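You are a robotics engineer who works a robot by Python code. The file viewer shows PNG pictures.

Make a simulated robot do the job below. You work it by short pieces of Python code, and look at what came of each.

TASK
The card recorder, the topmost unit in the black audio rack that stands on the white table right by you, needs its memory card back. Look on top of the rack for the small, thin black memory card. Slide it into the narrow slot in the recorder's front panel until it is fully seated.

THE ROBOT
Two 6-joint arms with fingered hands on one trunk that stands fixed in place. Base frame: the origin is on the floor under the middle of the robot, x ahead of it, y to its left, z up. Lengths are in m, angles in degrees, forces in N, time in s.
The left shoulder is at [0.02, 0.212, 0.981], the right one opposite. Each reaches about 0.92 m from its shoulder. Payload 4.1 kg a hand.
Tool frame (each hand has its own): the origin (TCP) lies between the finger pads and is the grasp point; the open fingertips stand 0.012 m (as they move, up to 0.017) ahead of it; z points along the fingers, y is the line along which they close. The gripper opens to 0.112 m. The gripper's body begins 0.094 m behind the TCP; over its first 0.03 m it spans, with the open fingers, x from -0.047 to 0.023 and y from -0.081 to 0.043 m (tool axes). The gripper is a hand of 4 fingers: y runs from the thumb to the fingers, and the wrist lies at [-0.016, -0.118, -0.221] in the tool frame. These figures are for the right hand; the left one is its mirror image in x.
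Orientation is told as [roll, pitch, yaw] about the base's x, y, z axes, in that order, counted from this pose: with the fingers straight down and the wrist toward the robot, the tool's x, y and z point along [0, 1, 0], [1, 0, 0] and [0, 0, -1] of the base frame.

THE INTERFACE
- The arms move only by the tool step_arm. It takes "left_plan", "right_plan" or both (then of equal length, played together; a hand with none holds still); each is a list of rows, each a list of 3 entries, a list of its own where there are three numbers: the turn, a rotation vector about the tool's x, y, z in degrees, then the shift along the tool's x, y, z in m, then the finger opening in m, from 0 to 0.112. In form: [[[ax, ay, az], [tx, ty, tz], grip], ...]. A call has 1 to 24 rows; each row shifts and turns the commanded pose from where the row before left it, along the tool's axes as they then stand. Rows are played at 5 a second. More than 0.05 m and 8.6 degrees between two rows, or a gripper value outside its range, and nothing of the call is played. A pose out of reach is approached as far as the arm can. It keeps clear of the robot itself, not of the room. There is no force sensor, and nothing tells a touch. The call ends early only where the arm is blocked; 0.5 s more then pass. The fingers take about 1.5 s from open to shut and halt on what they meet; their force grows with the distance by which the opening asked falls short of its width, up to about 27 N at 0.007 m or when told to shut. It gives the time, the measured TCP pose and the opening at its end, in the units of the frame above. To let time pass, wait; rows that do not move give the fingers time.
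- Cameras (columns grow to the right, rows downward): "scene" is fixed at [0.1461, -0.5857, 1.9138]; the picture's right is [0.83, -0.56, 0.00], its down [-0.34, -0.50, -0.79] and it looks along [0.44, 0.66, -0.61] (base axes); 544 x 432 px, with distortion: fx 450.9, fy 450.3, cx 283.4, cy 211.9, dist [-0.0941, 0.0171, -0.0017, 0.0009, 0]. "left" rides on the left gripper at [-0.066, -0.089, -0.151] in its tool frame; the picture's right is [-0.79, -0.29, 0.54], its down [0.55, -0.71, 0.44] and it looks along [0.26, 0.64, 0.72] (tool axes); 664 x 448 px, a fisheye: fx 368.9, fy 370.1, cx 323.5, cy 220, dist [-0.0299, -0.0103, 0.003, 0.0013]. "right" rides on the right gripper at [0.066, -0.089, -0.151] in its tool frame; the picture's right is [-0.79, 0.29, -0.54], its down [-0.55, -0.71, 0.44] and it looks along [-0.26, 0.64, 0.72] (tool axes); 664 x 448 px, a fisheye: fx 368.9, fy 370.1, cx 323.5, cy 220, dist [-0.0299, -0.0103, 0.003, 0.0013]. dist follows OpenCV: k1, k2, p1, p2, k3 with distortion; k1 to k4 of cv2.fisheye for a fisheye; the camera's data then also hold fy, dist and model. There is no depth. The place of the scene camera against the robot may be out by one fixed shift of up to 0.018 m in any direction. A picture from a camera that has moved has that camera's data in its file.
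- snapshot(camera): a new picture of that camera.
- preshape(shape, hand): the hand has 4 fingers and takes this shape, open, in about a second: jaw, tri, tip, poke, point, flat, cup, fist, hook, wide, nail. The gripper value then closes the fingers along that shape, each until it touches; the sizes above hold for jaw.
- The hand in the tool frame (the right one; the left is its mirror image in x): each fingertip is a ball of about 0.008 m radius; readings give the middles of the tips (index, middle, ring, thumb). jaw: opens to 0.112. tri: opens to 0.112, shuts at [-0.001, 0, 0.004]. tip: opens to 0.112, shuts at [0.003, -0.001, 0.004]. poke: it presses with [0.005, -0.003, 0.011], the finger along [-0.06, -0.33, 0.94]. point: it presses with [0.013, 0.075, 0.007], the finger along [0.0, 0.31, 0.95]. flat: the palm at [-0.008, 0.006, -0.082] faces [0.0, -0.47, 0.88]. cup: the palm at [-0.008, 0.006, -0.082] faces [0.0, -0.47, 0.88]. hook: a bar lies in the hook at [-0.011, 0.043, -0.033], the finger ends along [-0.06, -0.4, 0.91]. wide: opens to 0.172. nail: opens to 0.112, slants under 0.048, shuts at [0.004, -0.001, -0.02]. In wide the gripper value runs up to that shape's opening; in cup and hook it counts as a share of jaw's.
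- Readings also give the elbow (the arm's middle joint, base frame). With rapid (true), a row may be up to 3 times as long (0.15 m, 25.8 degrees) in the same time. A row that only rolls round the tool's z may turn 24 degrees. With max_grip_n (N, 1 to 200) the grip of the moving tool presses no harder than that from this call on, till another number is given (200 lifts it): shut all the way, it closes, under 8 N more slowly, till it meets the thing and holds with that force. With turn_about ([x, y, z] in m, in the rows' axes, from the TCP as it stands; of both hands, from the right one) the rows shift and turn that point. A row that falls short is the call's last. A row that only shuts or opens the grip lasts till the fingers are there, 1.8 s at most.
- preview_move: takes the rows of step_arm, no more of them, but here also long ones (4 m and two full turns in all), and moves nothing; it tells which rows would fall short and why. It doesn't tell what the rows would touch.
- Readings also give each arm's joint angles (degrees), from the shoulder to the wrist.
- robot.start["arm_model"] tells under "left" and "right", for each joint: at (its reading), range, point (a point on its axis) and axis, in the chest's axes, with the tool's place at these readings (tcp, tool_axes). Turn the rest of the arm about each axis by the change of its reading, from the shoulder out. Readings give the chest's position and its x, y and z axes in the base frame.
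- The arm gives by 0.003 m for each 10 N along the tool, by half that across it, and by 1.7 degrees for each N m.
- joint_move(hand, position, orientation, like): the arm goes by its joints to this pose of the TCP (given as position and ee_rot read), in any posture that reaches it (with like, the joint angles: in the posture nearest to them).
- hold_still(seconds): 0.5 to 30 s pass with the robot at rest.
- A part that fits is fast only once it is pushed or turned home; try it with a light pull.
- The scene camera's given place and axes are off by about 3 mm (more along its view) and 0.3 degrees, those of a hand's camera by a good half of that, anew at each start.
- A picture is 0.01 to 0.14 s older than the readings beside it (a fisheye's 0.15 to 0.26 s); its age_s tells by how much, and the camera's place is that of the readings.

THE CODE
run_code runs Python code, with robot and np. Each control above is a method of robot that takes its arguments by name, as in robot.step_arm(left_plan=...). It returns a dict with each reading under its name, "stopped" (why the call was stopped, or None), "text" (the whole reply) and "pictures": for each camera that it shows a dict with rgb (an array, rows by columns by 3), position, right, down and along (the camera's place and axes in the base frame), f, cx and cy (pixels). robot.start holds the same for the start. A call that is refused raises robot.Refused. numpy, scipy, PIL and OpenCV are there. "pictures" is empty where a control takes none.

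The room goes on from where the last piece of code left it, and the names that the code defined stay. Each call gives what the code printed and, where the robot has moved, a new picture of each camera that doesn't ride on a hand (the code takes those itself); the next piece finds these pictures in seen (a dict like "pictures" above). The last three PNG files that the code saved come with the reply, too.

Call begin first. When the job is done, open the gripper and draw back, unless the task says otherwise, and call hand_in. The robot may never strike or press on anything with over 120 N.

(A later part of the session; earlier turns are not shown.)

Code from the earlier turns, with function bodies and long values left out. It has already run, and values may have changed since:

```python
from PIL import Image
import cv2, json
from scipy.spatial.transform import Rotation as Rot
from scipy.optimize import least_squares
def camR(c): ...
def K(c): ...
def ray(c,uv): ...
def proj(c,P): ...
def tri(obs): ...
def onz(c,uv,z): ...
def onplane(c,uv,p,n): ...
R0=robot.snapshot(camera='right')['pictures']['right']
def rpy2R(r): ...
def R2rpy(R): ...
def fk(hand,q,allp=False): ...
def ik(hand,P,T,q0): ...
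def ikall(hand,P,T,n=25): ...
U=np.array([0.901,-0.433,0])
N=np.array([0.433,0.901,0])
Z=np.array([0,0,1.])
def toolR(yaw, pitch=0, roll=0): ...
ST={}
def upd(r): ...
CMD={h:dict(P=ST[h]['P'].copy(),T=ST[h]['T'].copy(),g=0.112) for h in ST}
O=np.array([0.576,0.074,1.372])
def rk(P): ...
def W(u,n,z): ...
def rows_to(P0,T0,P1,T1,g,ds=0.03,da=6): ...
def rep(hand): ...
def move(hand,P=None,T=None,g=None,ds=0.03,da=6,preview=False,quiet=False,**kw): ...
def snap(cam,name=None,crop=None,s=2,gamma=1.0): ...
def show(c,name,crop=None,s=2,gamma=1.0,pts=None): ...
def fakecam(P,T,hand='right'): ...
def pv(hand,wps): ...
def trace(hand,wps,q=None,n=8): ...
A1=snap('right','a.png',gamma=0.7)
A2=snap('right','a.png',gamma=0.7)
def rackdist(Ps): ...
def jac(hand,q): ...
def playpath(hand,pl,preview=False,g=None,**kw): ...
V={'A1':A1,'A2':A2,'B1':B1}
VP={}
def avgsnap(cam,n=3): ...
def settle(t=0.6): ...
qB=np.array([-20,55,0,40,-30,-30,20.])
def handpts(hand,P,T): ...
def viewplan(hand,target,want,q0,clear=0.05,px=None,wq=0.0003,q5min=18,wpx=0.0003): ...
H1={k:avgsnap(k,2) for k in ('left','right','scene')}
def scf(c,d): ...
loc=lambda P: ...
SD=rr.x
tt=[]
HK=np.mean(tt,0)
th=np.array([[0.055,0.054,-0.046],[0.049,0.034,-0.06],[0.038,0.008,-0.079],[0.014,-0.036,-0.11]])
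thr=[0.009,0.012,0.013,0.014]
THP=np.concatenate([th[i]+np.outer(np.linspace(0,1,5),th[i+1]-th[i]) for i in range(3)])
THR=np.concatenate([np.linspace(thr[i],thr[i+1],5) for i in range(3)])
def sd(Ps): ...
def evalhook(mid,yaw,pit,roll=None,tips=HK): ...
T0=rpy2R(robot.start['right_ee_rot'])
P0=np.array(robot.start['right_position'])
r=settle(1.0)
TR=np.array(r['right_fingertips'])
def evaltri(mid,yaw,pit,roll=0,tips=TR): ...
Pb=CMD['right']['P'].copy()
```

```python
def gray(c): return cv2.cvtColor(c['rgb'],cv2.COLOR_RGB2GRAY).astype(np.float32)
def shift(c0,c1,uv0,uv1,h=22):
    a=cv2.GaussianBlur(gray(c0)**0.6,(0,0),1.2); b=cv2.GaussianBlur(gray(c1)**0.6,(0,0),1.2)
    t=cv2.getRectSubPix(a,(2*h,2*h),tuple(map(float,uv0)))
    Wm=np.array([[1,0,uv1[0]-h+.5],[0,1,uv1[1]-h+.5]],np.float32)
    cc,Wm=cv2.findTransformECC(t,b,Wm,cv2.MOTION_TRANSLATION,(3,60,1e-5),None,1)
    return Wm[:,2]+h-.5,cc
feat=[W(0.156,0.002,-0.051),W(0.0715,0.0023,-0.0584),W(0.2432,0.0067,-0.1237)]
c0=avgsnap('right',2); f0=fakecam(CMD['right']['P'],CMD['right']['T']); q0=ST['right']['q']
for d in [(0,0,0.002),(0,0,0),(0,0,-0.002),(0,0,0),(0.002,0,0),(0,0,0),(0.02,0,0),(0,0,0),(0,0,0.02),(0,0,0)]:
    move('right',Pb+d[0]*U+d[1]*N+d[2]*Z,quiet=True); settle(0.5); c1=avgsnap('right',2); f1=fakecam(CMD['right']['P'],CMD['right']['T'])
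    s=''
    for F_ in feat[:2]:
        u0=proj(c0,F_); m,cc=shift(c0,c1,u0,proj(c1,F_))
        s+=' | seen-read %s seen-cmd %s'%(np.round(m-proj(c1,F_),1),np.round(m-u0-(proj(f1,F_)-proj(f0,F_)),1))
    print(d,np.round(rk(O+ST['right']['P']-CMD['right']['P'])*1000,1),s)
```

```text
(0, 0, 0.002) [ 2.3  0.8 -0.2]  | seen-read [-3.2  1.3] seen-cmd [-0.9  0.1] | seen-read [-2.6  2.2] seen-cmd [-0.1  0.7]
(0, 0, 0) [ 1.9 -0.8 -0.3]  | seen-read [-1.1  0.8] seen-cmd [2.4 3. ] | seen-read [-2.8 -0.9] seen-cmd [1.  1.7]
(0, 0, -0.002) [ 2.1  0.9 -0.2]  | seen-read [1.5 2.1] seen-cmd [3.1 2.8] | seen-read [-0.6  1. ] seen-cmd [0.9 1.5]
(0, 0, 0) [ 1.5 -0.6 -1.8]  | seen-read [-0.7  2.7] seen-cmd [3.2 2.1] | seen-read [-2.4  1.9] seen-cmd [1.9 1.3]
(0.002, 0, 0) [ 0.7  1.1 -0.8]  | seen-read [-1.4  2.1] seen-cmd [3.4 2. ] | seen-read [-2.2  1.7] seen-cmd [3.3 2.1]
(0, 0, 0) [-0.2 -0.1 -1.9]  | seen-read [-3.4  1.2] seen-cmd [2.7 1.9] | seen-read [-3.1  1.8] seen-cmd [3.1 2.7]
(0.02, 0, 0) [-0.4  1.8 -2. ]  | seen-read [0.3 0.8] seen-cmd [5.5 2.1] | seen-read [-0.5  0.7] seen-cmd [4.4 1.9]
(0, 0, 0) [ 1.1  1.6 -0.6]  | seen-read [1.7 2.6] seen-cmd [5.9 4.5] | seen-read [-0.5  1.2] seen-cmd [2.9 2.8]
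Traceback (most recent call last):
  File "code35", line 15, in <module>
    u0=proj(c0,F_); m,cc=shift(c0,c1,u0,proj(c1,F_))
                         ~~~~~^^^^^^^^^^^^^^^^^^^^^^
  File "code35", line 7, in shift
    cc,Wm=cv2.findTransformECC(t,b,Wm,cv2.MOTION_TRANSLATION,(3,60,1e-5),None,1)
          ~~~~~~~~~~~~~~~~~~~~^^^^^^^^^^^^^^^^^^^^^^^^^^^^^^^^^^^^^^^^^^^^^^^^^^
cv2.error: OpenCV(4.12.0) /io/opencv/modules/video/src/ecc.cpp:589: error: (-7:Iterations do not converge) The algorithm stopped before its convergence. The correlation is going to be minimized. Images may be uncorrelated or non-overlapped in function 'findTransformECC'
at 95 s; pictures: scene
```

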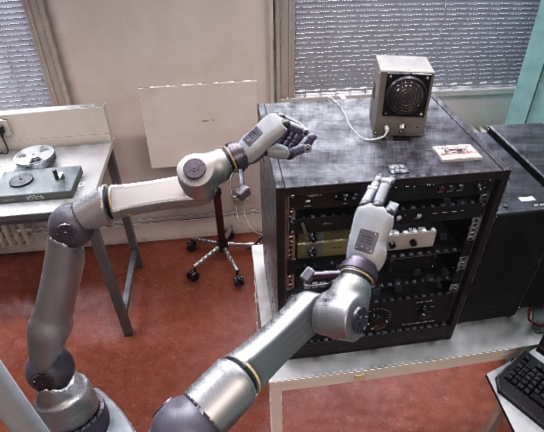

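```python
TD=toolR(28,24)
def tipP(mid,T,t=None): return mid-T@(TR[1] if t is None else t)
move('right',tipP(W(0.22,-0.035,0.035),TD),TD); settle()
c0=avgsnap('left',2); s0=dict(ST['right']); Pb=CMD['right']['P'].copy()
tipw=lambda s:s['P']+s['tips']@s['T'].T
u0=proj(c0,tipw(s0)[0]); print(u0)
show(c0,'a.png',(440,130,664,400),5,0.7,proj(c0,tipw(s0)))
for d in [(0,0,0.002),(0,0,0),(0,0,-0.002),(0,0,0),(0,0.002,0),(0,0,0),(0,-0.001,0),(0,-0.002,0),(0,0,0),(0,0,0.01),(0,0,0)]:
    dd=d[0]*U+d[1]*N+d[2]*Z
    move('right',Pb+dd,quiet=True); settle(0.5); c1=avgsnap('left',2); c1.update({k:c0[k] for k in ('position','right','down','along')})
    pr=proj(c0,tipw(ST['right'])[0]); pc=proj(c0,tipw(s0)[0]+dd)
    try: m,cc=shift(c0,c1,u0,pc,h=14)
    except Exception as e: print('fail'); continue
    print(d,np.round(rk(O+ST['right']['P']-CMD['right']['P'])*1000,1),'seen-read',np.round(m-pr,1),'seen-cmd',np.round(m-pc,1),round(cc,3))
```

```text
right P [ 0.7307 -0.0564  1.3492] rk [ 0.1958 -0.0505 -0.0228] err mm [ 2.7  0.4 -0. ] rot err [-0.08  0.07  0.21] g 0.1101 q [-21.6  31.6   0.   68.2 -35.7 -15.6  17.5]
[520.9735 241.6392]
(0, 0, 0.002) [ 1.5  0.4 -1. ] seen-read [-0.9 -0.6] seen-cmd [ 0.9 -0.3] 0.987
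(0, 0, 0) [ 0.5 -0.  -1.1] seen-read [-1.  -0.6] seen-cmd [ 1.2 -0.3] 0.989
(0, 0, -0.002) [ 2.7  0.  -0.7] seen-read [-1.   0.4] seen-cmd [ 1.2 -0.1] 0.981
(0, 0, 0) [-0.4  0.4 -1. ] seen-read [-0.5 -0.7] seen-cmd [ 1.  -0.1] 0.989
(0, 0.002, 0) [ 0.2 -1.3 -1.7] seen-read [-2.   0.3] seen-cmd [2.  0.2] 0.986
(0, 0, 0) [ 0.4 -0.2 -2.1] seen-read [-1.4 -0.1] seen-cmd [1.8 1.1] 0.977
(0, -0.001, 0) [ 2.  -0.5 -2. ] seen-read [-1.5 -0.1] seen-cmd [2.1 0.7] 0.983
(0, -0.002, 0) [-0.7 -0.7 -1.3] seen-read [-1.5  0.9] seen-cmd [1.4 1.2] 0.981
(0, 0, 0) [ 0.8 -0.8 -0.7] seen-read [-1.4 -0.2] seen-cmd [ 1.4 -1. ] 0.986
(0, 0, 0.01) [ 0.9 -0.5 -1.7] seen-read [-1.  -0.3] seen-cmd [2.2 0.3] 0.981
(0, 0, 0) [ 0.9 -1.9 -1.1] seen-read [-1.5  1.9] seen-cmd [2.8 0.7] 0.956
at 108 s; pictures: scene, a.png
```

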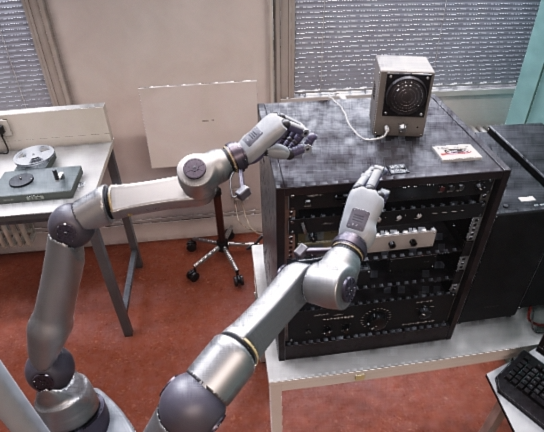

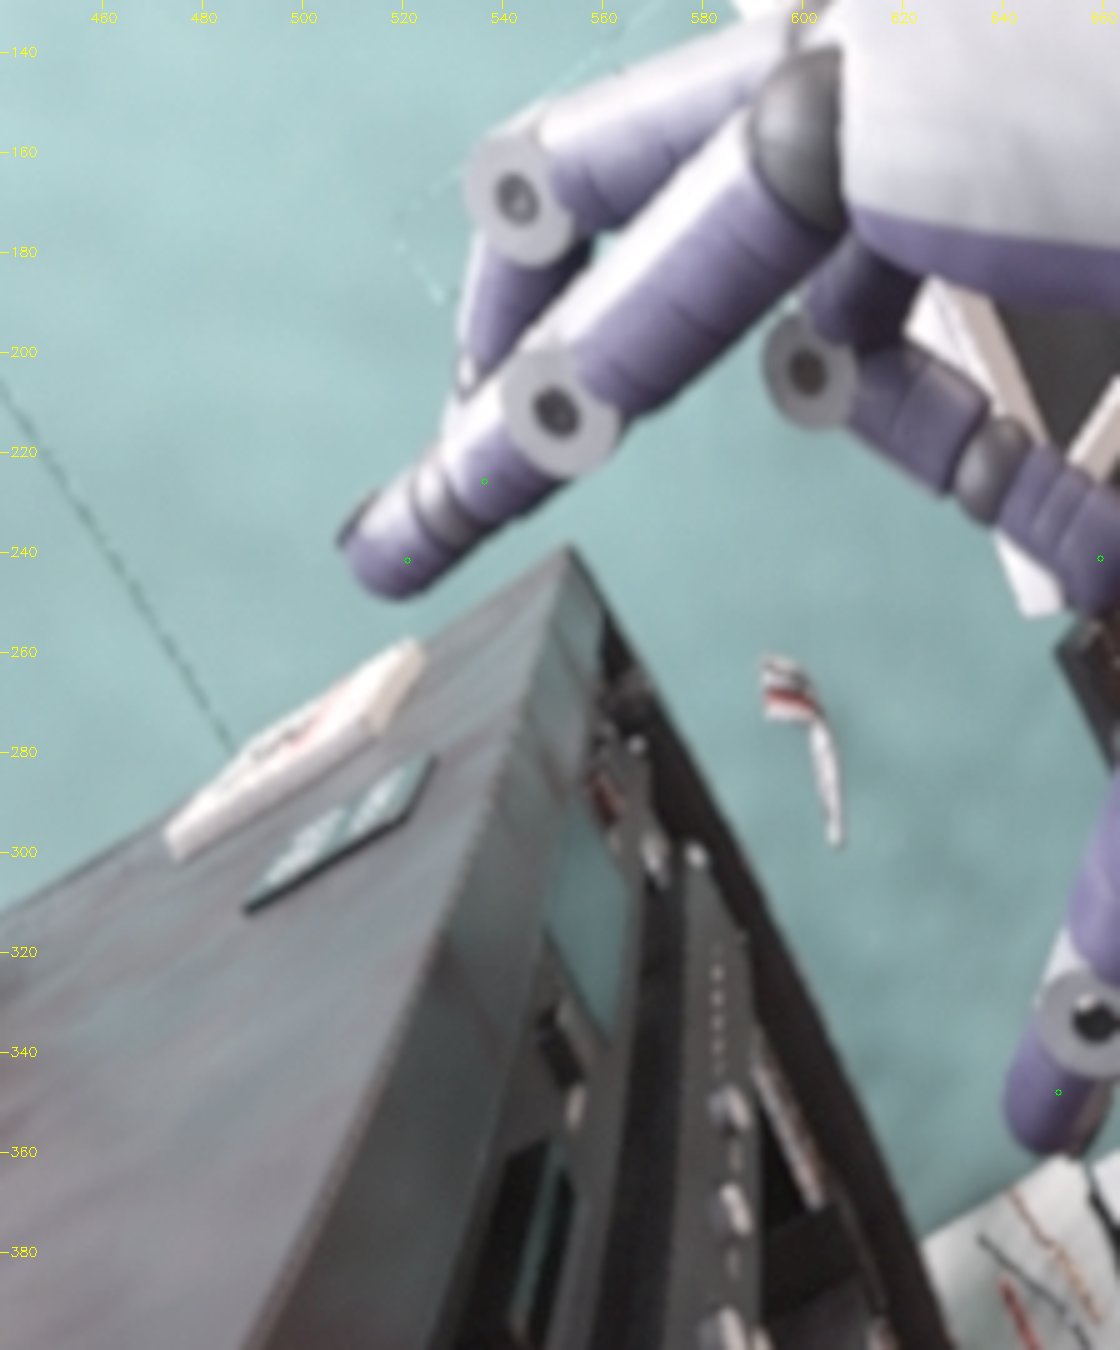

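```python
TD=toolR(28,24,3.5)
def tiprep():
    t=rk(tipw(ST['right'])); print('I',t[0],'M',t[1],'Th',t[3],'loc',ST['right']['tips'][:2].ravel(),'g',ST['right']['g'])
move('right',tipP(W(0.26,-0.015,0.02),TD),TD,ds=0.015)
pv('right',[(tipP(W(0.287,0.021,0.013),TD),TD)])
move('right',tipP(W(0.287,0.021,0.013),TD),TD,ds=0.008); settle(); tiprep()
cl=avgsnap('left',2); show(cl,'a.png',(440,190,640,400),6,0.7,proj(cl,tipw(ST['right'])))
cs=scf(avgsnap('scene',2),SD); show(cs,'b.png',(350,140,440,220),10,0.8,proj(cs,tipw(ST['right'])))
cr=avgsnap('right',1); show(cr,'c.png',None,2,0.7)
```

```text
right P [ 0.7719 -0.0518  1.3339] rk [ 0.231  -0.0285 -0.0381] err mm [ 0.8  0.6 -1.1] rot err [-0.02  0.06  0.14] g 0.1101 q [-20.5  39.4   0.   57.9 -36.2 -13.4  21.2]
1 every row is in reach
right fingertips at the last pose, as now bent (base frame): [[0.834, -0.011, 1.383], [0.845, -0.031, 1.383], [0.779, -0.078, 1.325], [0.788, -0.04, 1.268]]
right P [ 0.8118 -0.0303  1.3256] rk [ 0.2576  0.0081 -0.0464] err mm [ 0.8  1.4 -2.4] rot err [-0.06  0.15  0.04] g 0.1101 q [-18.7  51.6   0.   39.7 -62.8 -10.9  48.3]
I [0.2682 0.0369 0.0098] M [0.2869 0.0229 0.0105] Th [ 0.24   -0.0088 -0.1056] loc [ 0.0122  0.0627  0.0037 -0.0111  0.0647  0.0033] g 0.1101
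at 111 s; pictures: scene, a.png, b.png, c.png
```

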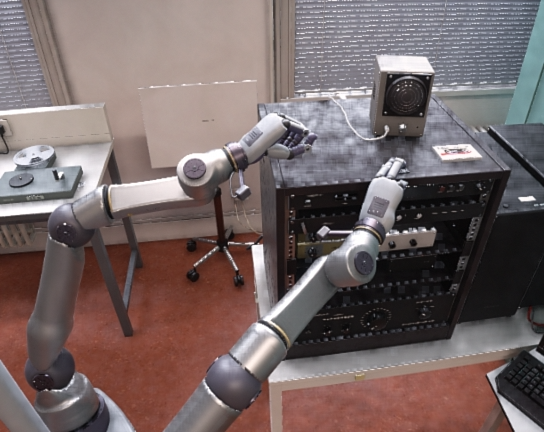

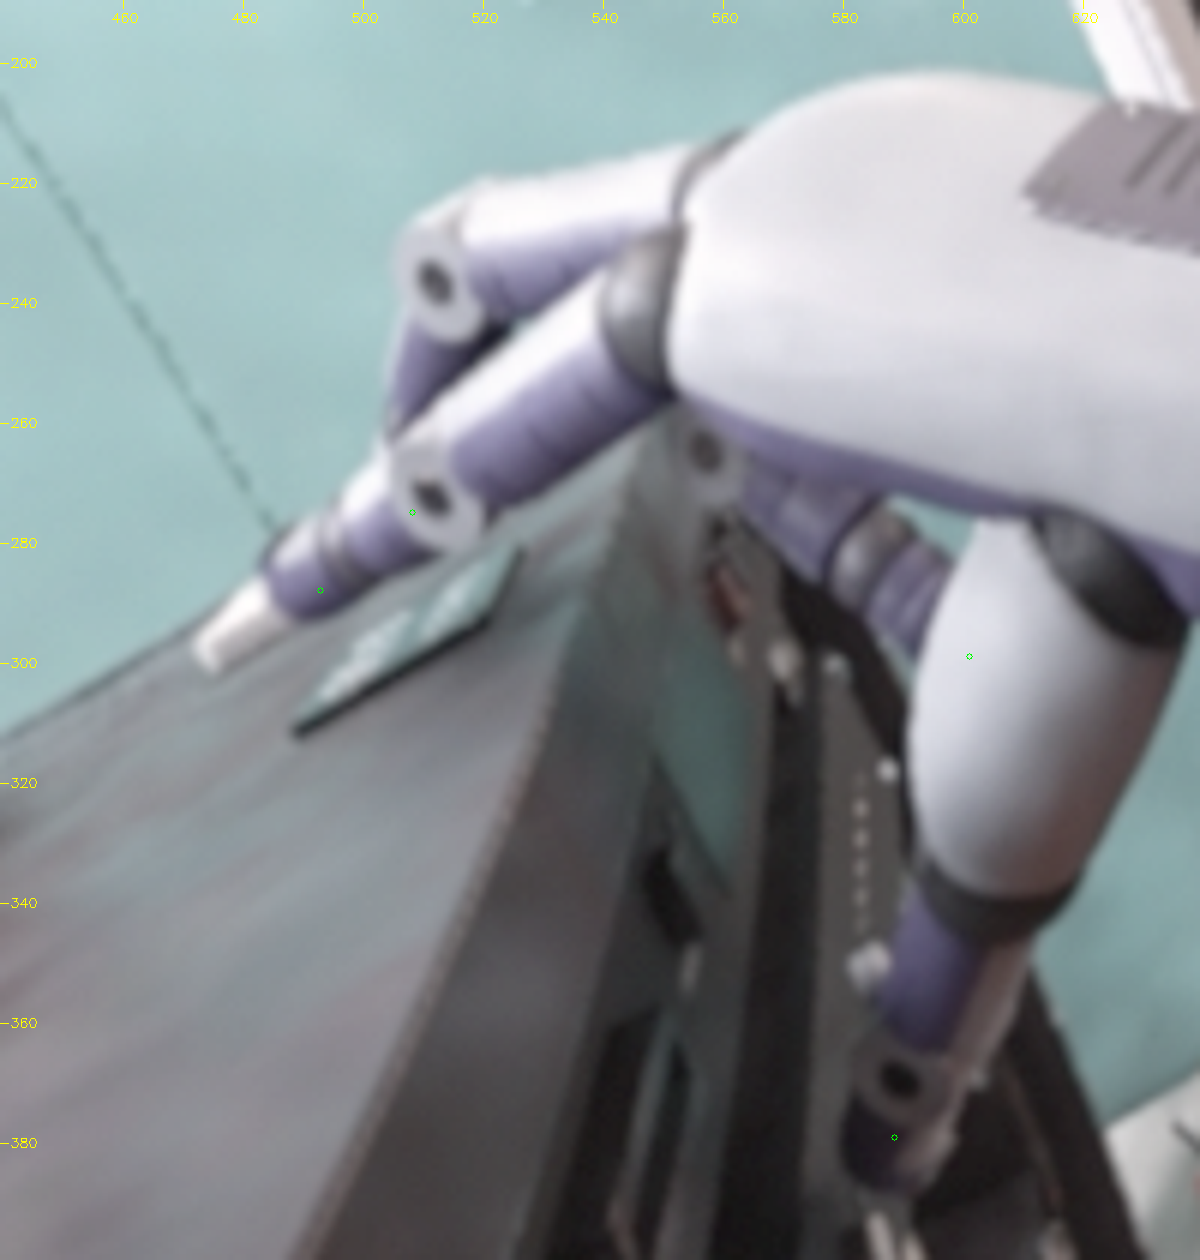

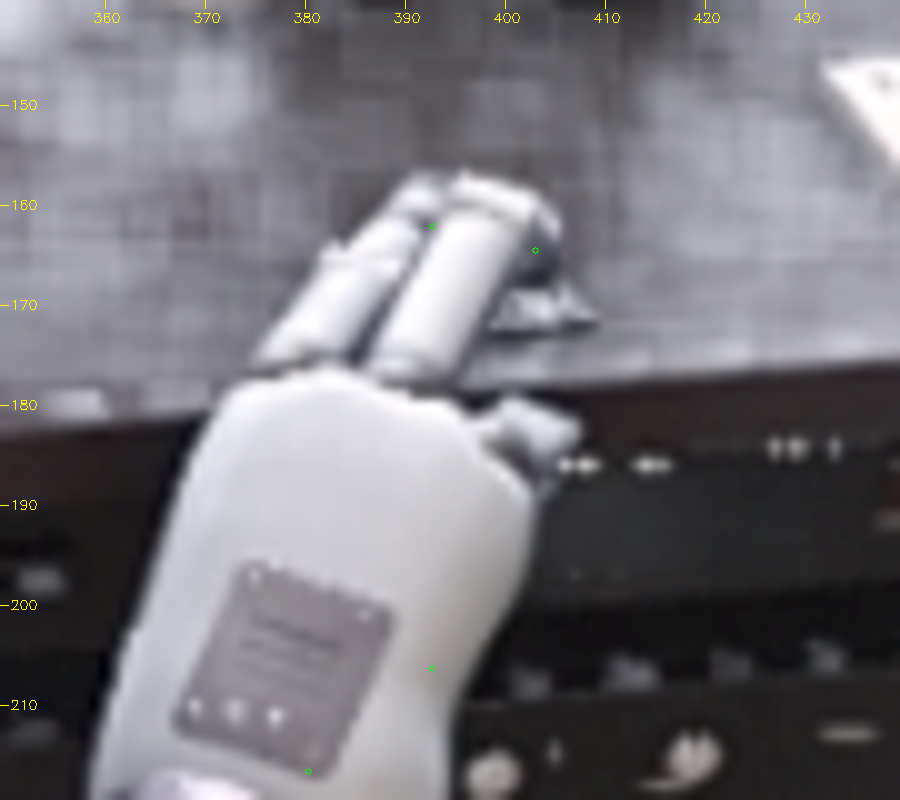

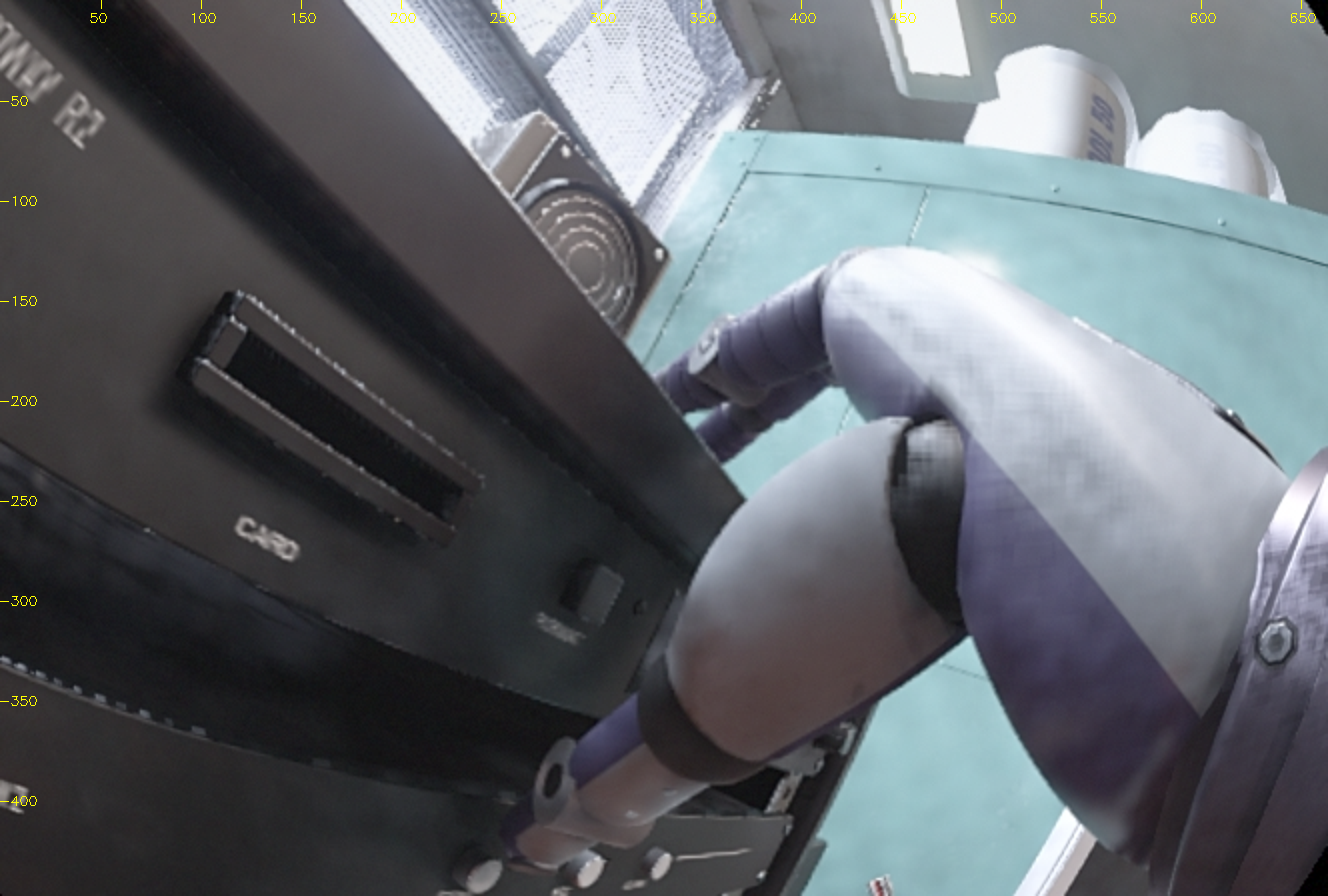

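```python
V['A7']=cr; VP['A7']=dict(ST['right'])
show(cr,'a.png',(200,370,340,448),8,0.7,proj(cr,tipw(ST['right'])))
show(A2,'b.png',(180,320,280,390),10,0.7)
show(H1['left'],'c.png',(550,330,620,430),10,0.7)
p,e=tri([(A2,(204.5,344.5)),(cr,(241,437.5)),(A1,(209,419.5))]); print(rk(p),e, proj(H1['left'],p))
```

```text
[ 0.2421  0.0029 -0.1231] [[-0.1, 0.0], [0.6, -2.2], [-0.4, 0.9]] [583.8445 398.6248]
at 111 s; pictures: a.png, b.png, c.png
```

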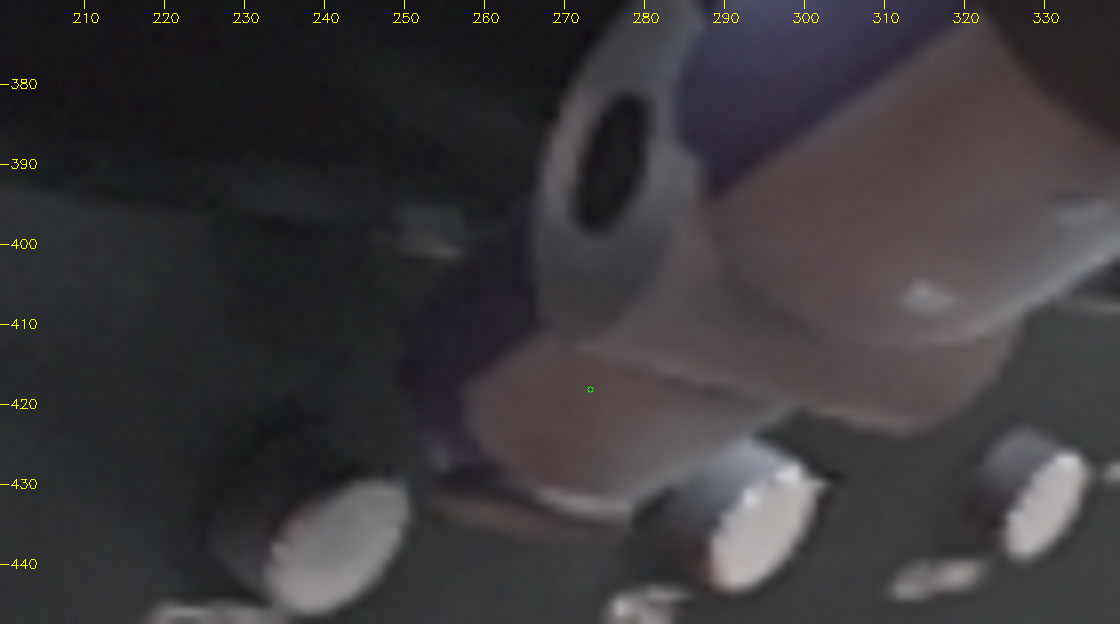

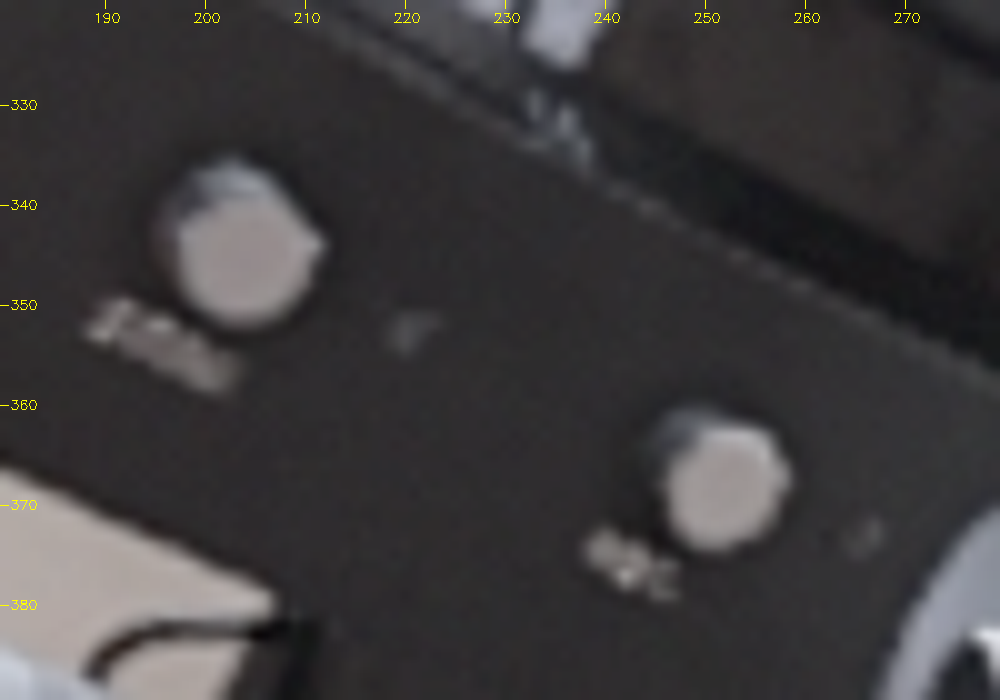

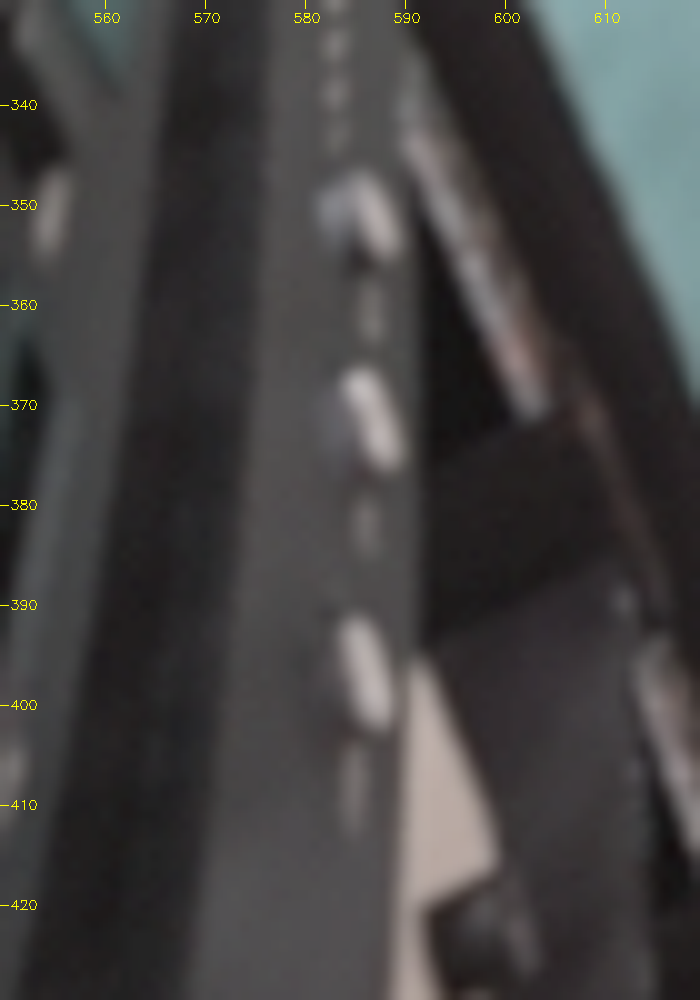

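```python
def rel(hand,du=0,dn=0,dz=0,**kw):
    return move(hand,CMD[hand]['P']+du*U+dn*N+dz*Z,quiet=True,**kw)
def crop(c,box,s,gamma=0.7):
    a=(255*(c['rgb']/255.)**gamma).astype(np.uint8); box=[int(v) for v in box]
    return np.array(Image.fromarray(a).crop(box).resize(((box[2]-box[0])*s,(box[3]-box[1])*s),Image.BICUBIC))
rel('right',dn=-0.004); ims=[]
for dz in (-0.004,-0.002,-0.002,-0.002):
    rel('right',dz=dz); settle(0.5); print('cmd M',rk(CMD['right']['P']+TD@TR[1])); tiprep()
    c=avgsnap('left',2); ims.append(crop(c,(470,260,545,325),8))
Image.fromarray(np.vstack([np.hstack(ims[:2]),np.hstack(ims[2:])])).save('a.png')
```

```text
cmd M [0.2868 0.017  0.009 ]
I [0.2683 0.0329 0.0077] M [0.287  0.019  0.0084] Th [ 0.2401 -0.0127 -0.1077] loc [ 0.0122  0.0627  0.0037 -0.0111  0.0647  0.0033] g 0.1101
cmd M [0.2868 0.017  0.007 ]
I [0.268  0.0311 0.0055] M [0.2868 0.0172 0.0062] Th [ 0.2399 -0.0145 -0.1099] loc [ 0.0122  0.0627  0.0037 -0.0111  0.0647  0.0033] g 0.1101
cmd M [0.2868 0.017  0.005 ]
I [0.2678 0.0313 0.0027] M [0.2866 0.0174 0.0034] Th [ 0.2397 -0.0144 -0.1127] loc [ 0.0122  0.0627  0.0037 -0.0111  0.0647  0.0033] g 0.1101
cmd M [0.2868 0.017  0.003 ]
I [0.2691 0.0315 0.0008] M [0.2879 0.0175 0.0015] Th [ 0.241  -0.0142 -0.1146] loc [ 0.0122  0.0627  0.0037 -0.0111  0.0647  0.0033] g 0.1101
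at 116 s; pictures: scene, a.png
```

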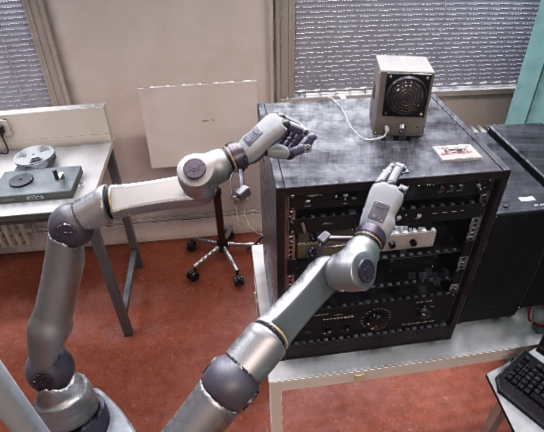

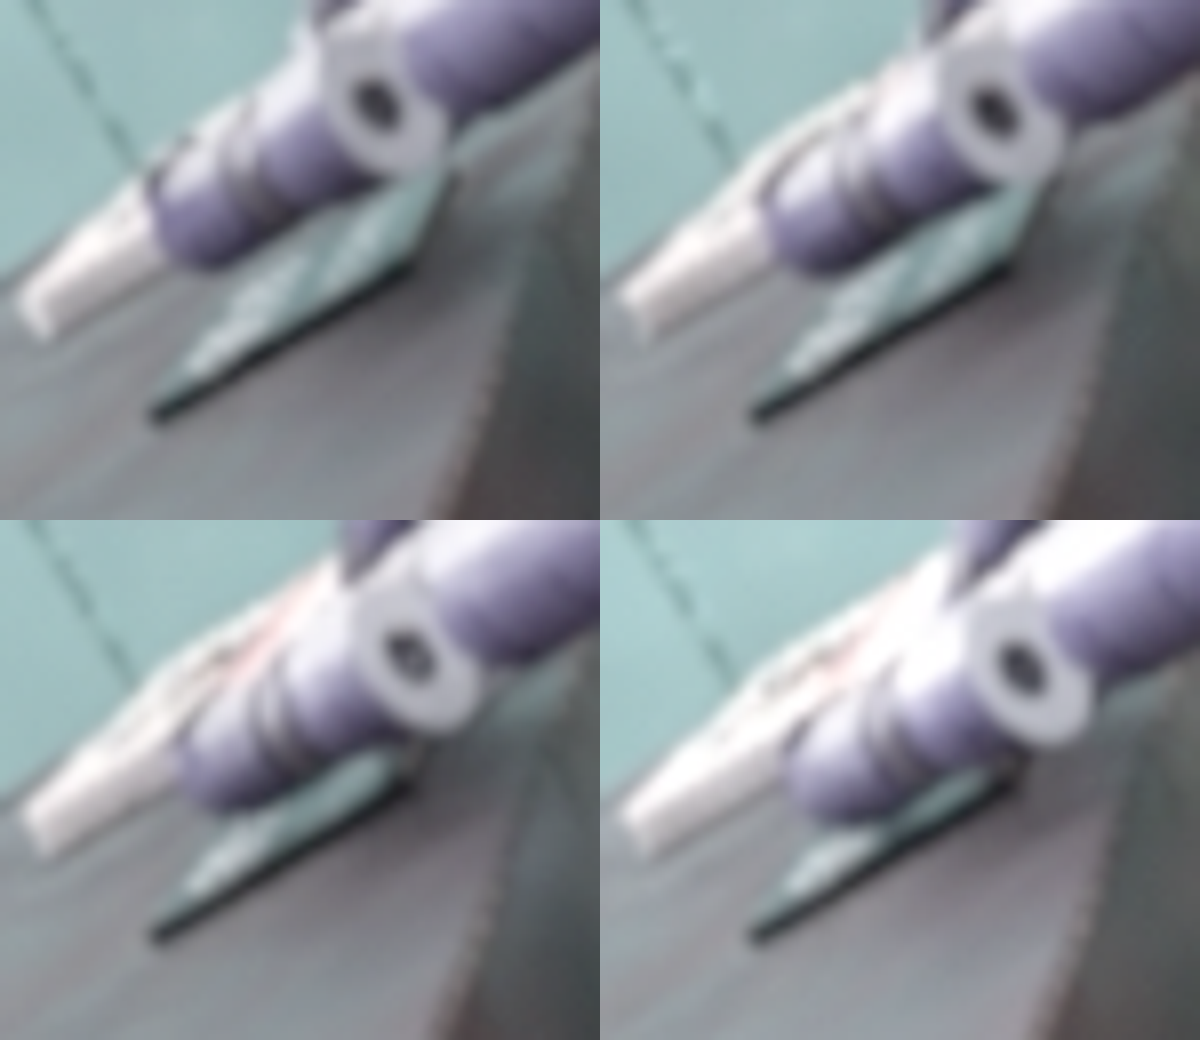

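```python
ims=[]; t0=ST['right']['tips'].copy()
for dz in (-0.001,-0.001,-0.001,-0.001):
    rel('right',dz=dz); settle(0.5); print('cmd M',rk(CMD['right']['P']+TD@TR[1])); tiprep()
    c=avgsnap('left',2); ims.append(crop(c,(470,260,545,325),8))
    if (ST['right']['tips'][:2,1]-t0[:2,1]).max()>0.0012: break
while len(ims)<4: ims.append(ims[0]*0)
Image.fromarray(np.vstack([np.hstack(ims[:2]),np.hstack(ims[2:])])).save('a.png')
```

```text
cmd M [0.2868 0.017  0.002 ]
I [0.2691 0.0315 0.0008] M [0.2879 0.0175 0.0015] Th [ 0.241  -0.0142 -0.1146] loc [ 0.0122  0.0627  0.0037 -0.0111  0.0647  0.0033] g 0.1101
cmd M [0.2868 0.017  0.001 ]
I [ 0.268   0.0319 -0.0005] M [ 0.2865  0.0189 -0.0004] Th [ 0.2397 -0.0138 -0.1159] loc [ 0.0122  0.0627  0.0037 -0.0103  0.0644  0.0042] g 0.1101
cmd M [0.2868 0.017  0.    ]
I [ 0.2678  0.0317 -0.0006] M [ 0.2864  0.0175 -0.0005] Th [ 0.2398 -0.0139 -0.1161] loc [ 0.0122  0.0627  0.0037 -0.0111  0.0641  0.0033] g 0.1101
cmd M [ 0.2868  0.017  -0.001 ]
I [ 0.2683  0.031  -0.0004] M [ 0.2865  0.0177 -0.0007] Th [ 0.2398 -0.0136 -0.1163] loc [ 0.0114  0.0629  0.003  -0.0111  0.0641  0.0033] g 0.1099
at 120 s; pictures: scene, a.png
```

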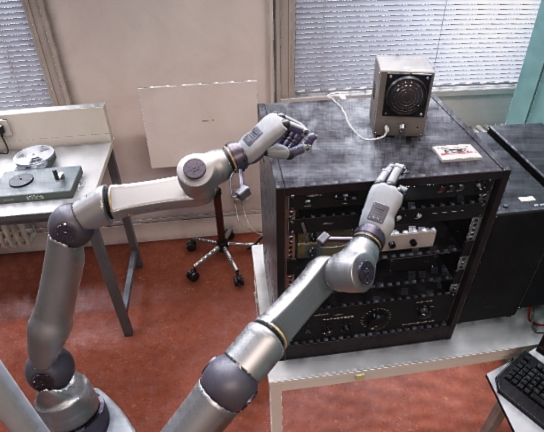

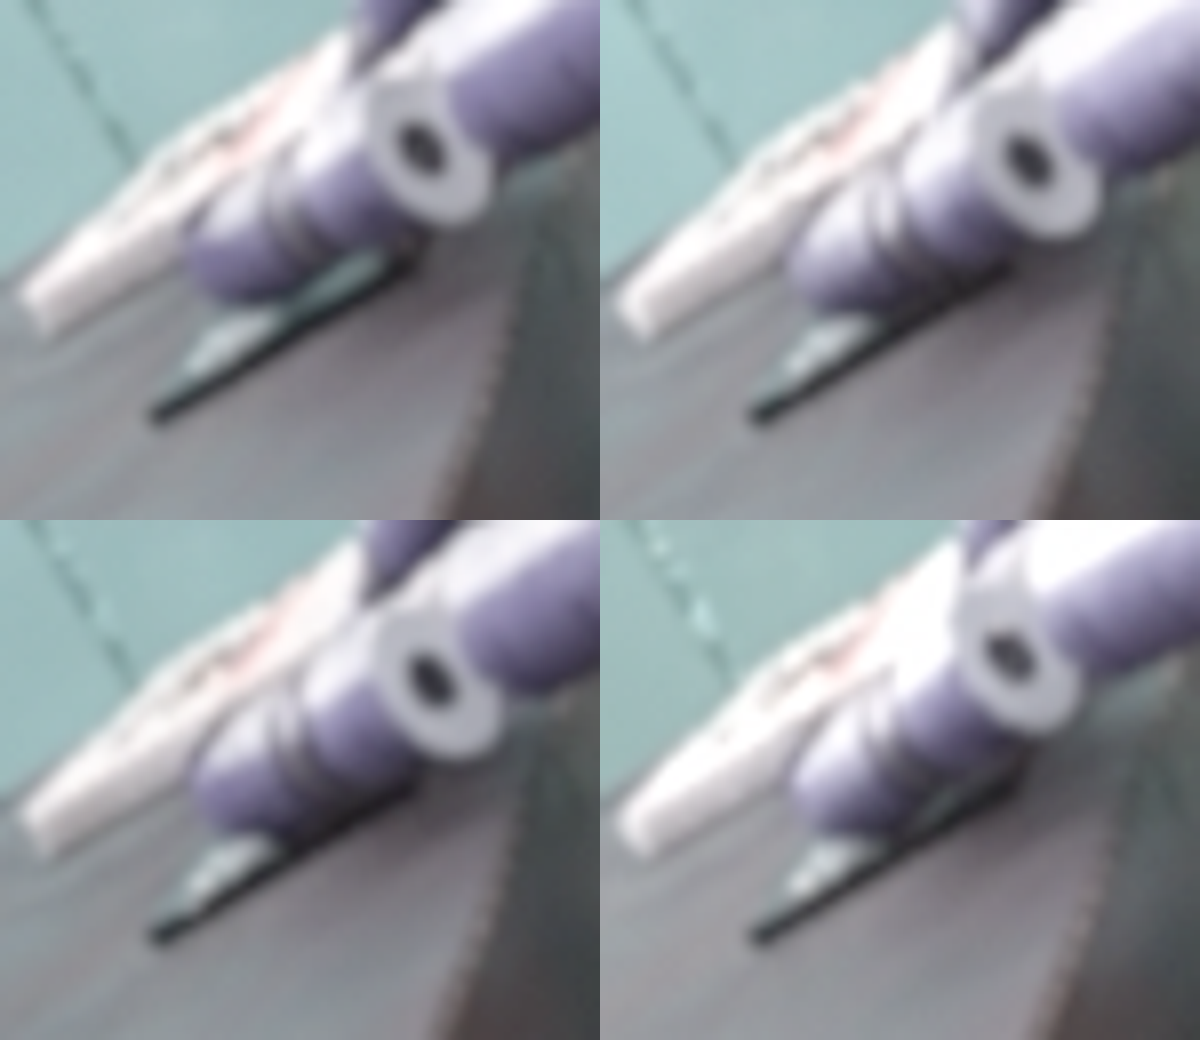

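```python
trace('right',[(CMD['right']['P']-0.10*U-0.018*N,TD)],n=5)
rel('right',du=-0.014,dn=-0.005,dz=-0.0005,ds=0.002); settle(0.5); tiprep()
c=avgsnap('left',2); show(c,'a.png',(460,250,570,340),9,0.7)
cs=scf(avgsnap('scene',2),SD); show(cs,'b.png',(350,140,440,200),10,0.8)
```

```text
[-21.  44.   0.  53. -33. -13.  18.] 0.0
[-23.  40.   0.  59. -22. -14.   7.] 0.0
[-25.  37.   0.  64. -14. -15.  -1.] 0.0
[-26.  34.   0.  69.  -7. -17.  -8.] 0.0
[-28.  31.   0.  73.  -2. -18. -13.] 0.0
-
I [ 0.2546  0.0248 -0.0022] M [0.272  0.012  0.0007] Th [ 0.226  -0.0185 -0.1141] loc [ 0.0105  0.0588  0.005  -0.0109  0.0628  0.0038] g 0.11
at 122 s; pictures: scene, a.png, b.png
```

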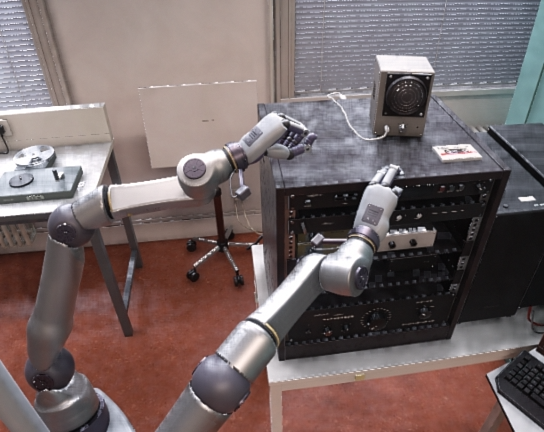

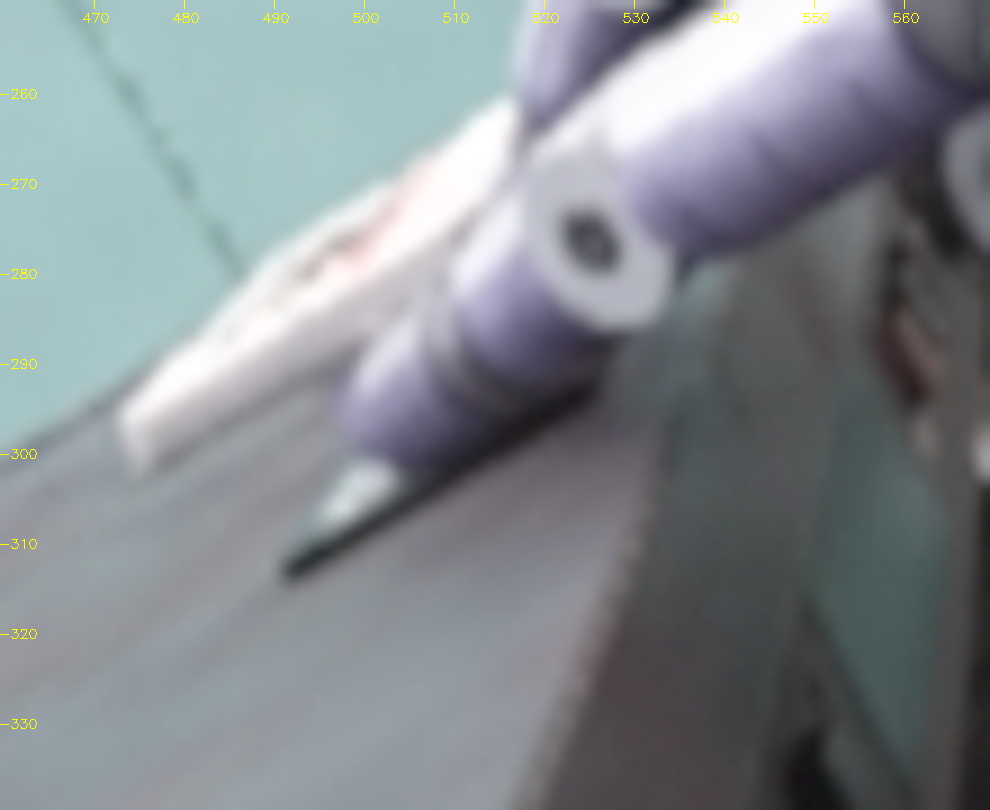

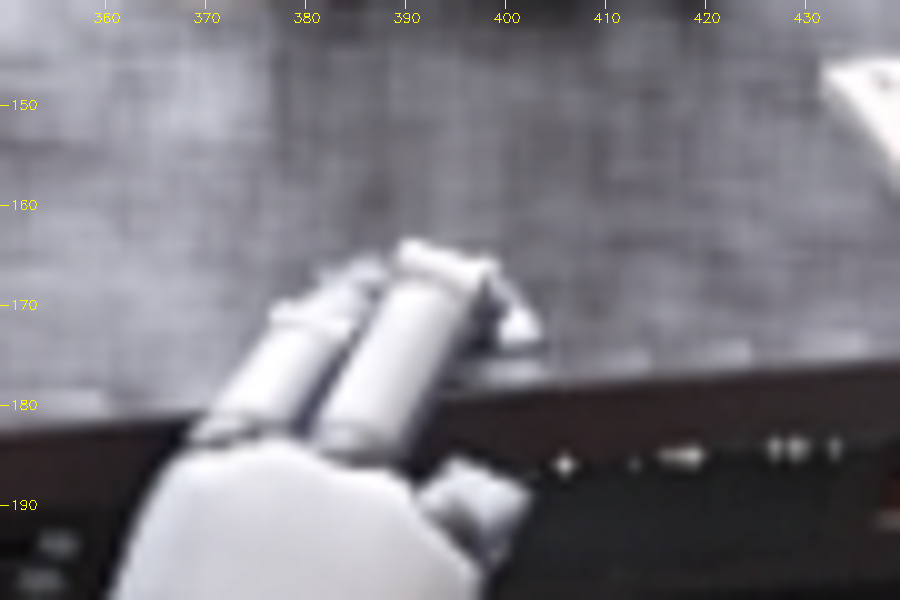

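```python
ims=[]
def status():
    print('cmd M',rk(CMD['right']['P']+CMD['right']['T']@TR[1]),'err',np.round(rk(O+ST['right']['P']-CMD['right']['P'])*1000,1),np.round(np.degrees(Rot.from_matrix(CMD['right']['T'].T@ST['right']['T']).as_rotvec()),2)); tiprep()
settle(1.0); status()
for du,dn,dz in [(0,0,0.0015),(-0.012,-0.002,0)]:
    rel('right',du,dn,dz,ds=0.002); settle(0.5); status()
    c=avgsnap('left',2); ims.append(crop(c,(470,240,590,340),6))
Image.fromarray(np.hstack(ims)).save('a.png')
cs=scf(avgsnap('scene',2),SD); show(cs,'b.png',(350,140,440,200),10,0.8)
```

```text
cmd M [ 0.2728  0.012  -0.0015] err [-0.2  0.6  3.7] [-0.56  0.09  0.14]
I [ 0.2546  0.0248 -0.0023] M [0.2729 0.0131 0.0008] Th [ 0.226  -0.0185 -0.1142] loc [ 0.0105  0.0588  0.005  -0.011   0.0636  0.005 ] g 0.1102
cmd M [0.2728 0.012  0.    ] err [-0.3  0.8  2.9] [-0.46  0.18  0.12]
I [ 0.2538  0.0251 -0.0026] M [0.2729 0.0134 0.0014] Th [ 0.2259 -0.0184 -0.1134] loc [ 0.011   0.0578  0.005  -0.011   0.0636  0.005 ] g 0.1102
cmd M [0.2608 0.01   0.    ] err [ 0.8 -0.5  2.8] [-0.38  0.11  0.25]
I [ 0.2437  0.0215 -0.0004] M [0.2621 0.01   0.0013] Th [ 0.2148 -0.0217 -0.1135] loc [ 0.0104  0.06    0.0042 -0.011   0.0636  0.005 ] g 0.11
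at 127 s; pictures: scene, a.png, b.png
```

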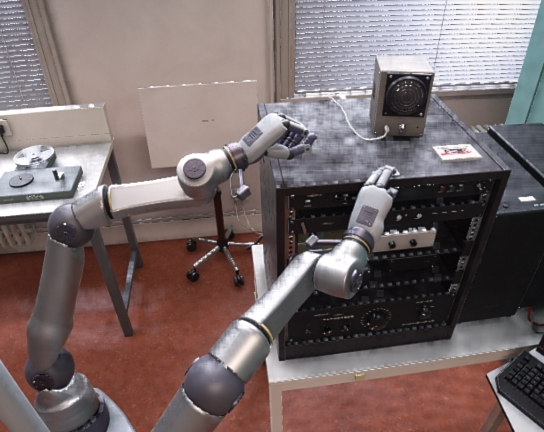

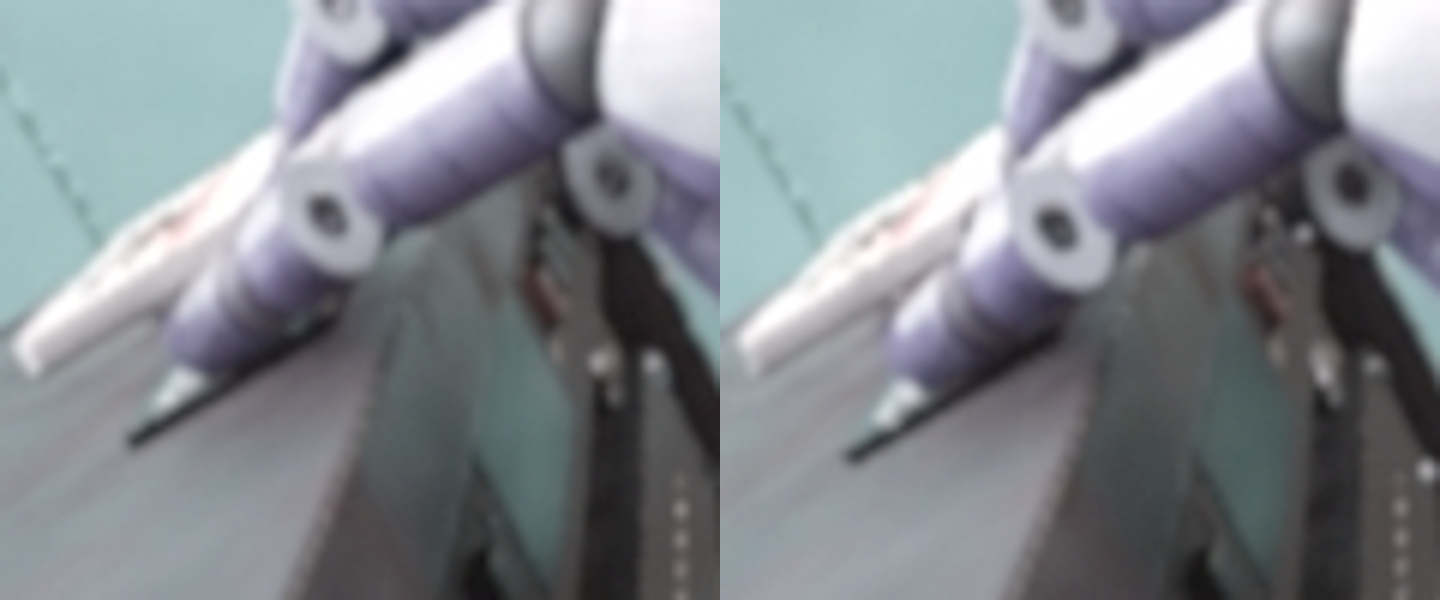

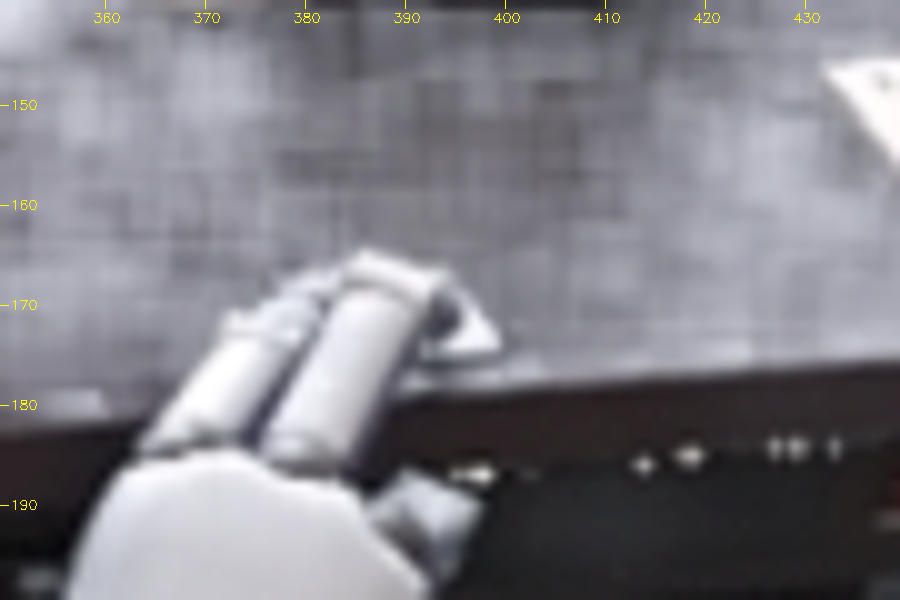

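```python
ims=[];ims2=[]
for du,dn,dz in [(-0.025,-0.002,0),(-0.025,-0.002,0)]:
    rel('right',du,dn,dz,ds=0.003); settle(0.5); status()
    c=avgsnap('left',2); ims.append(crop(c,(470,250,590,350),6))
    cs=scf(avgsnap('scene',2),SD); ims2.append(crop(cs,(340,150,412,200),10,0.8))
Image.fromarray(np.vstack([np.hstack(ims),np.hstack(ims2)])).save('a.png')
```

```text
cmd M [0.2358 0.008  0.    ] err [ 0.6 -0.8  4.9] [-0.58  0.12  0.26]
I [ 0.2176  0.0197 -0.0003] M [0.2368 0.0075 0.0035] Th [ 0.1897 -0.0238 -0.1115] loc [ 0.0114  0.058   0.0051 -0.011   0.0636  0.005 ] g 0.1099
cmd M [0.2109 0.006  0.    ] err [-1.5 -1.5  2.6] [-0.48 -0.08  0.28]
I [ 0.1906  0.0171 -0.0027] M [0.2098 0.0049 0.0011] Th [ 0.1626 -0.0266 -0.1137] loc [ 0.0114  0.058   0.0051 -0.011   0.0636  0.005 ] g 0.1099
at 132 s; pictures: scene, a.png
```

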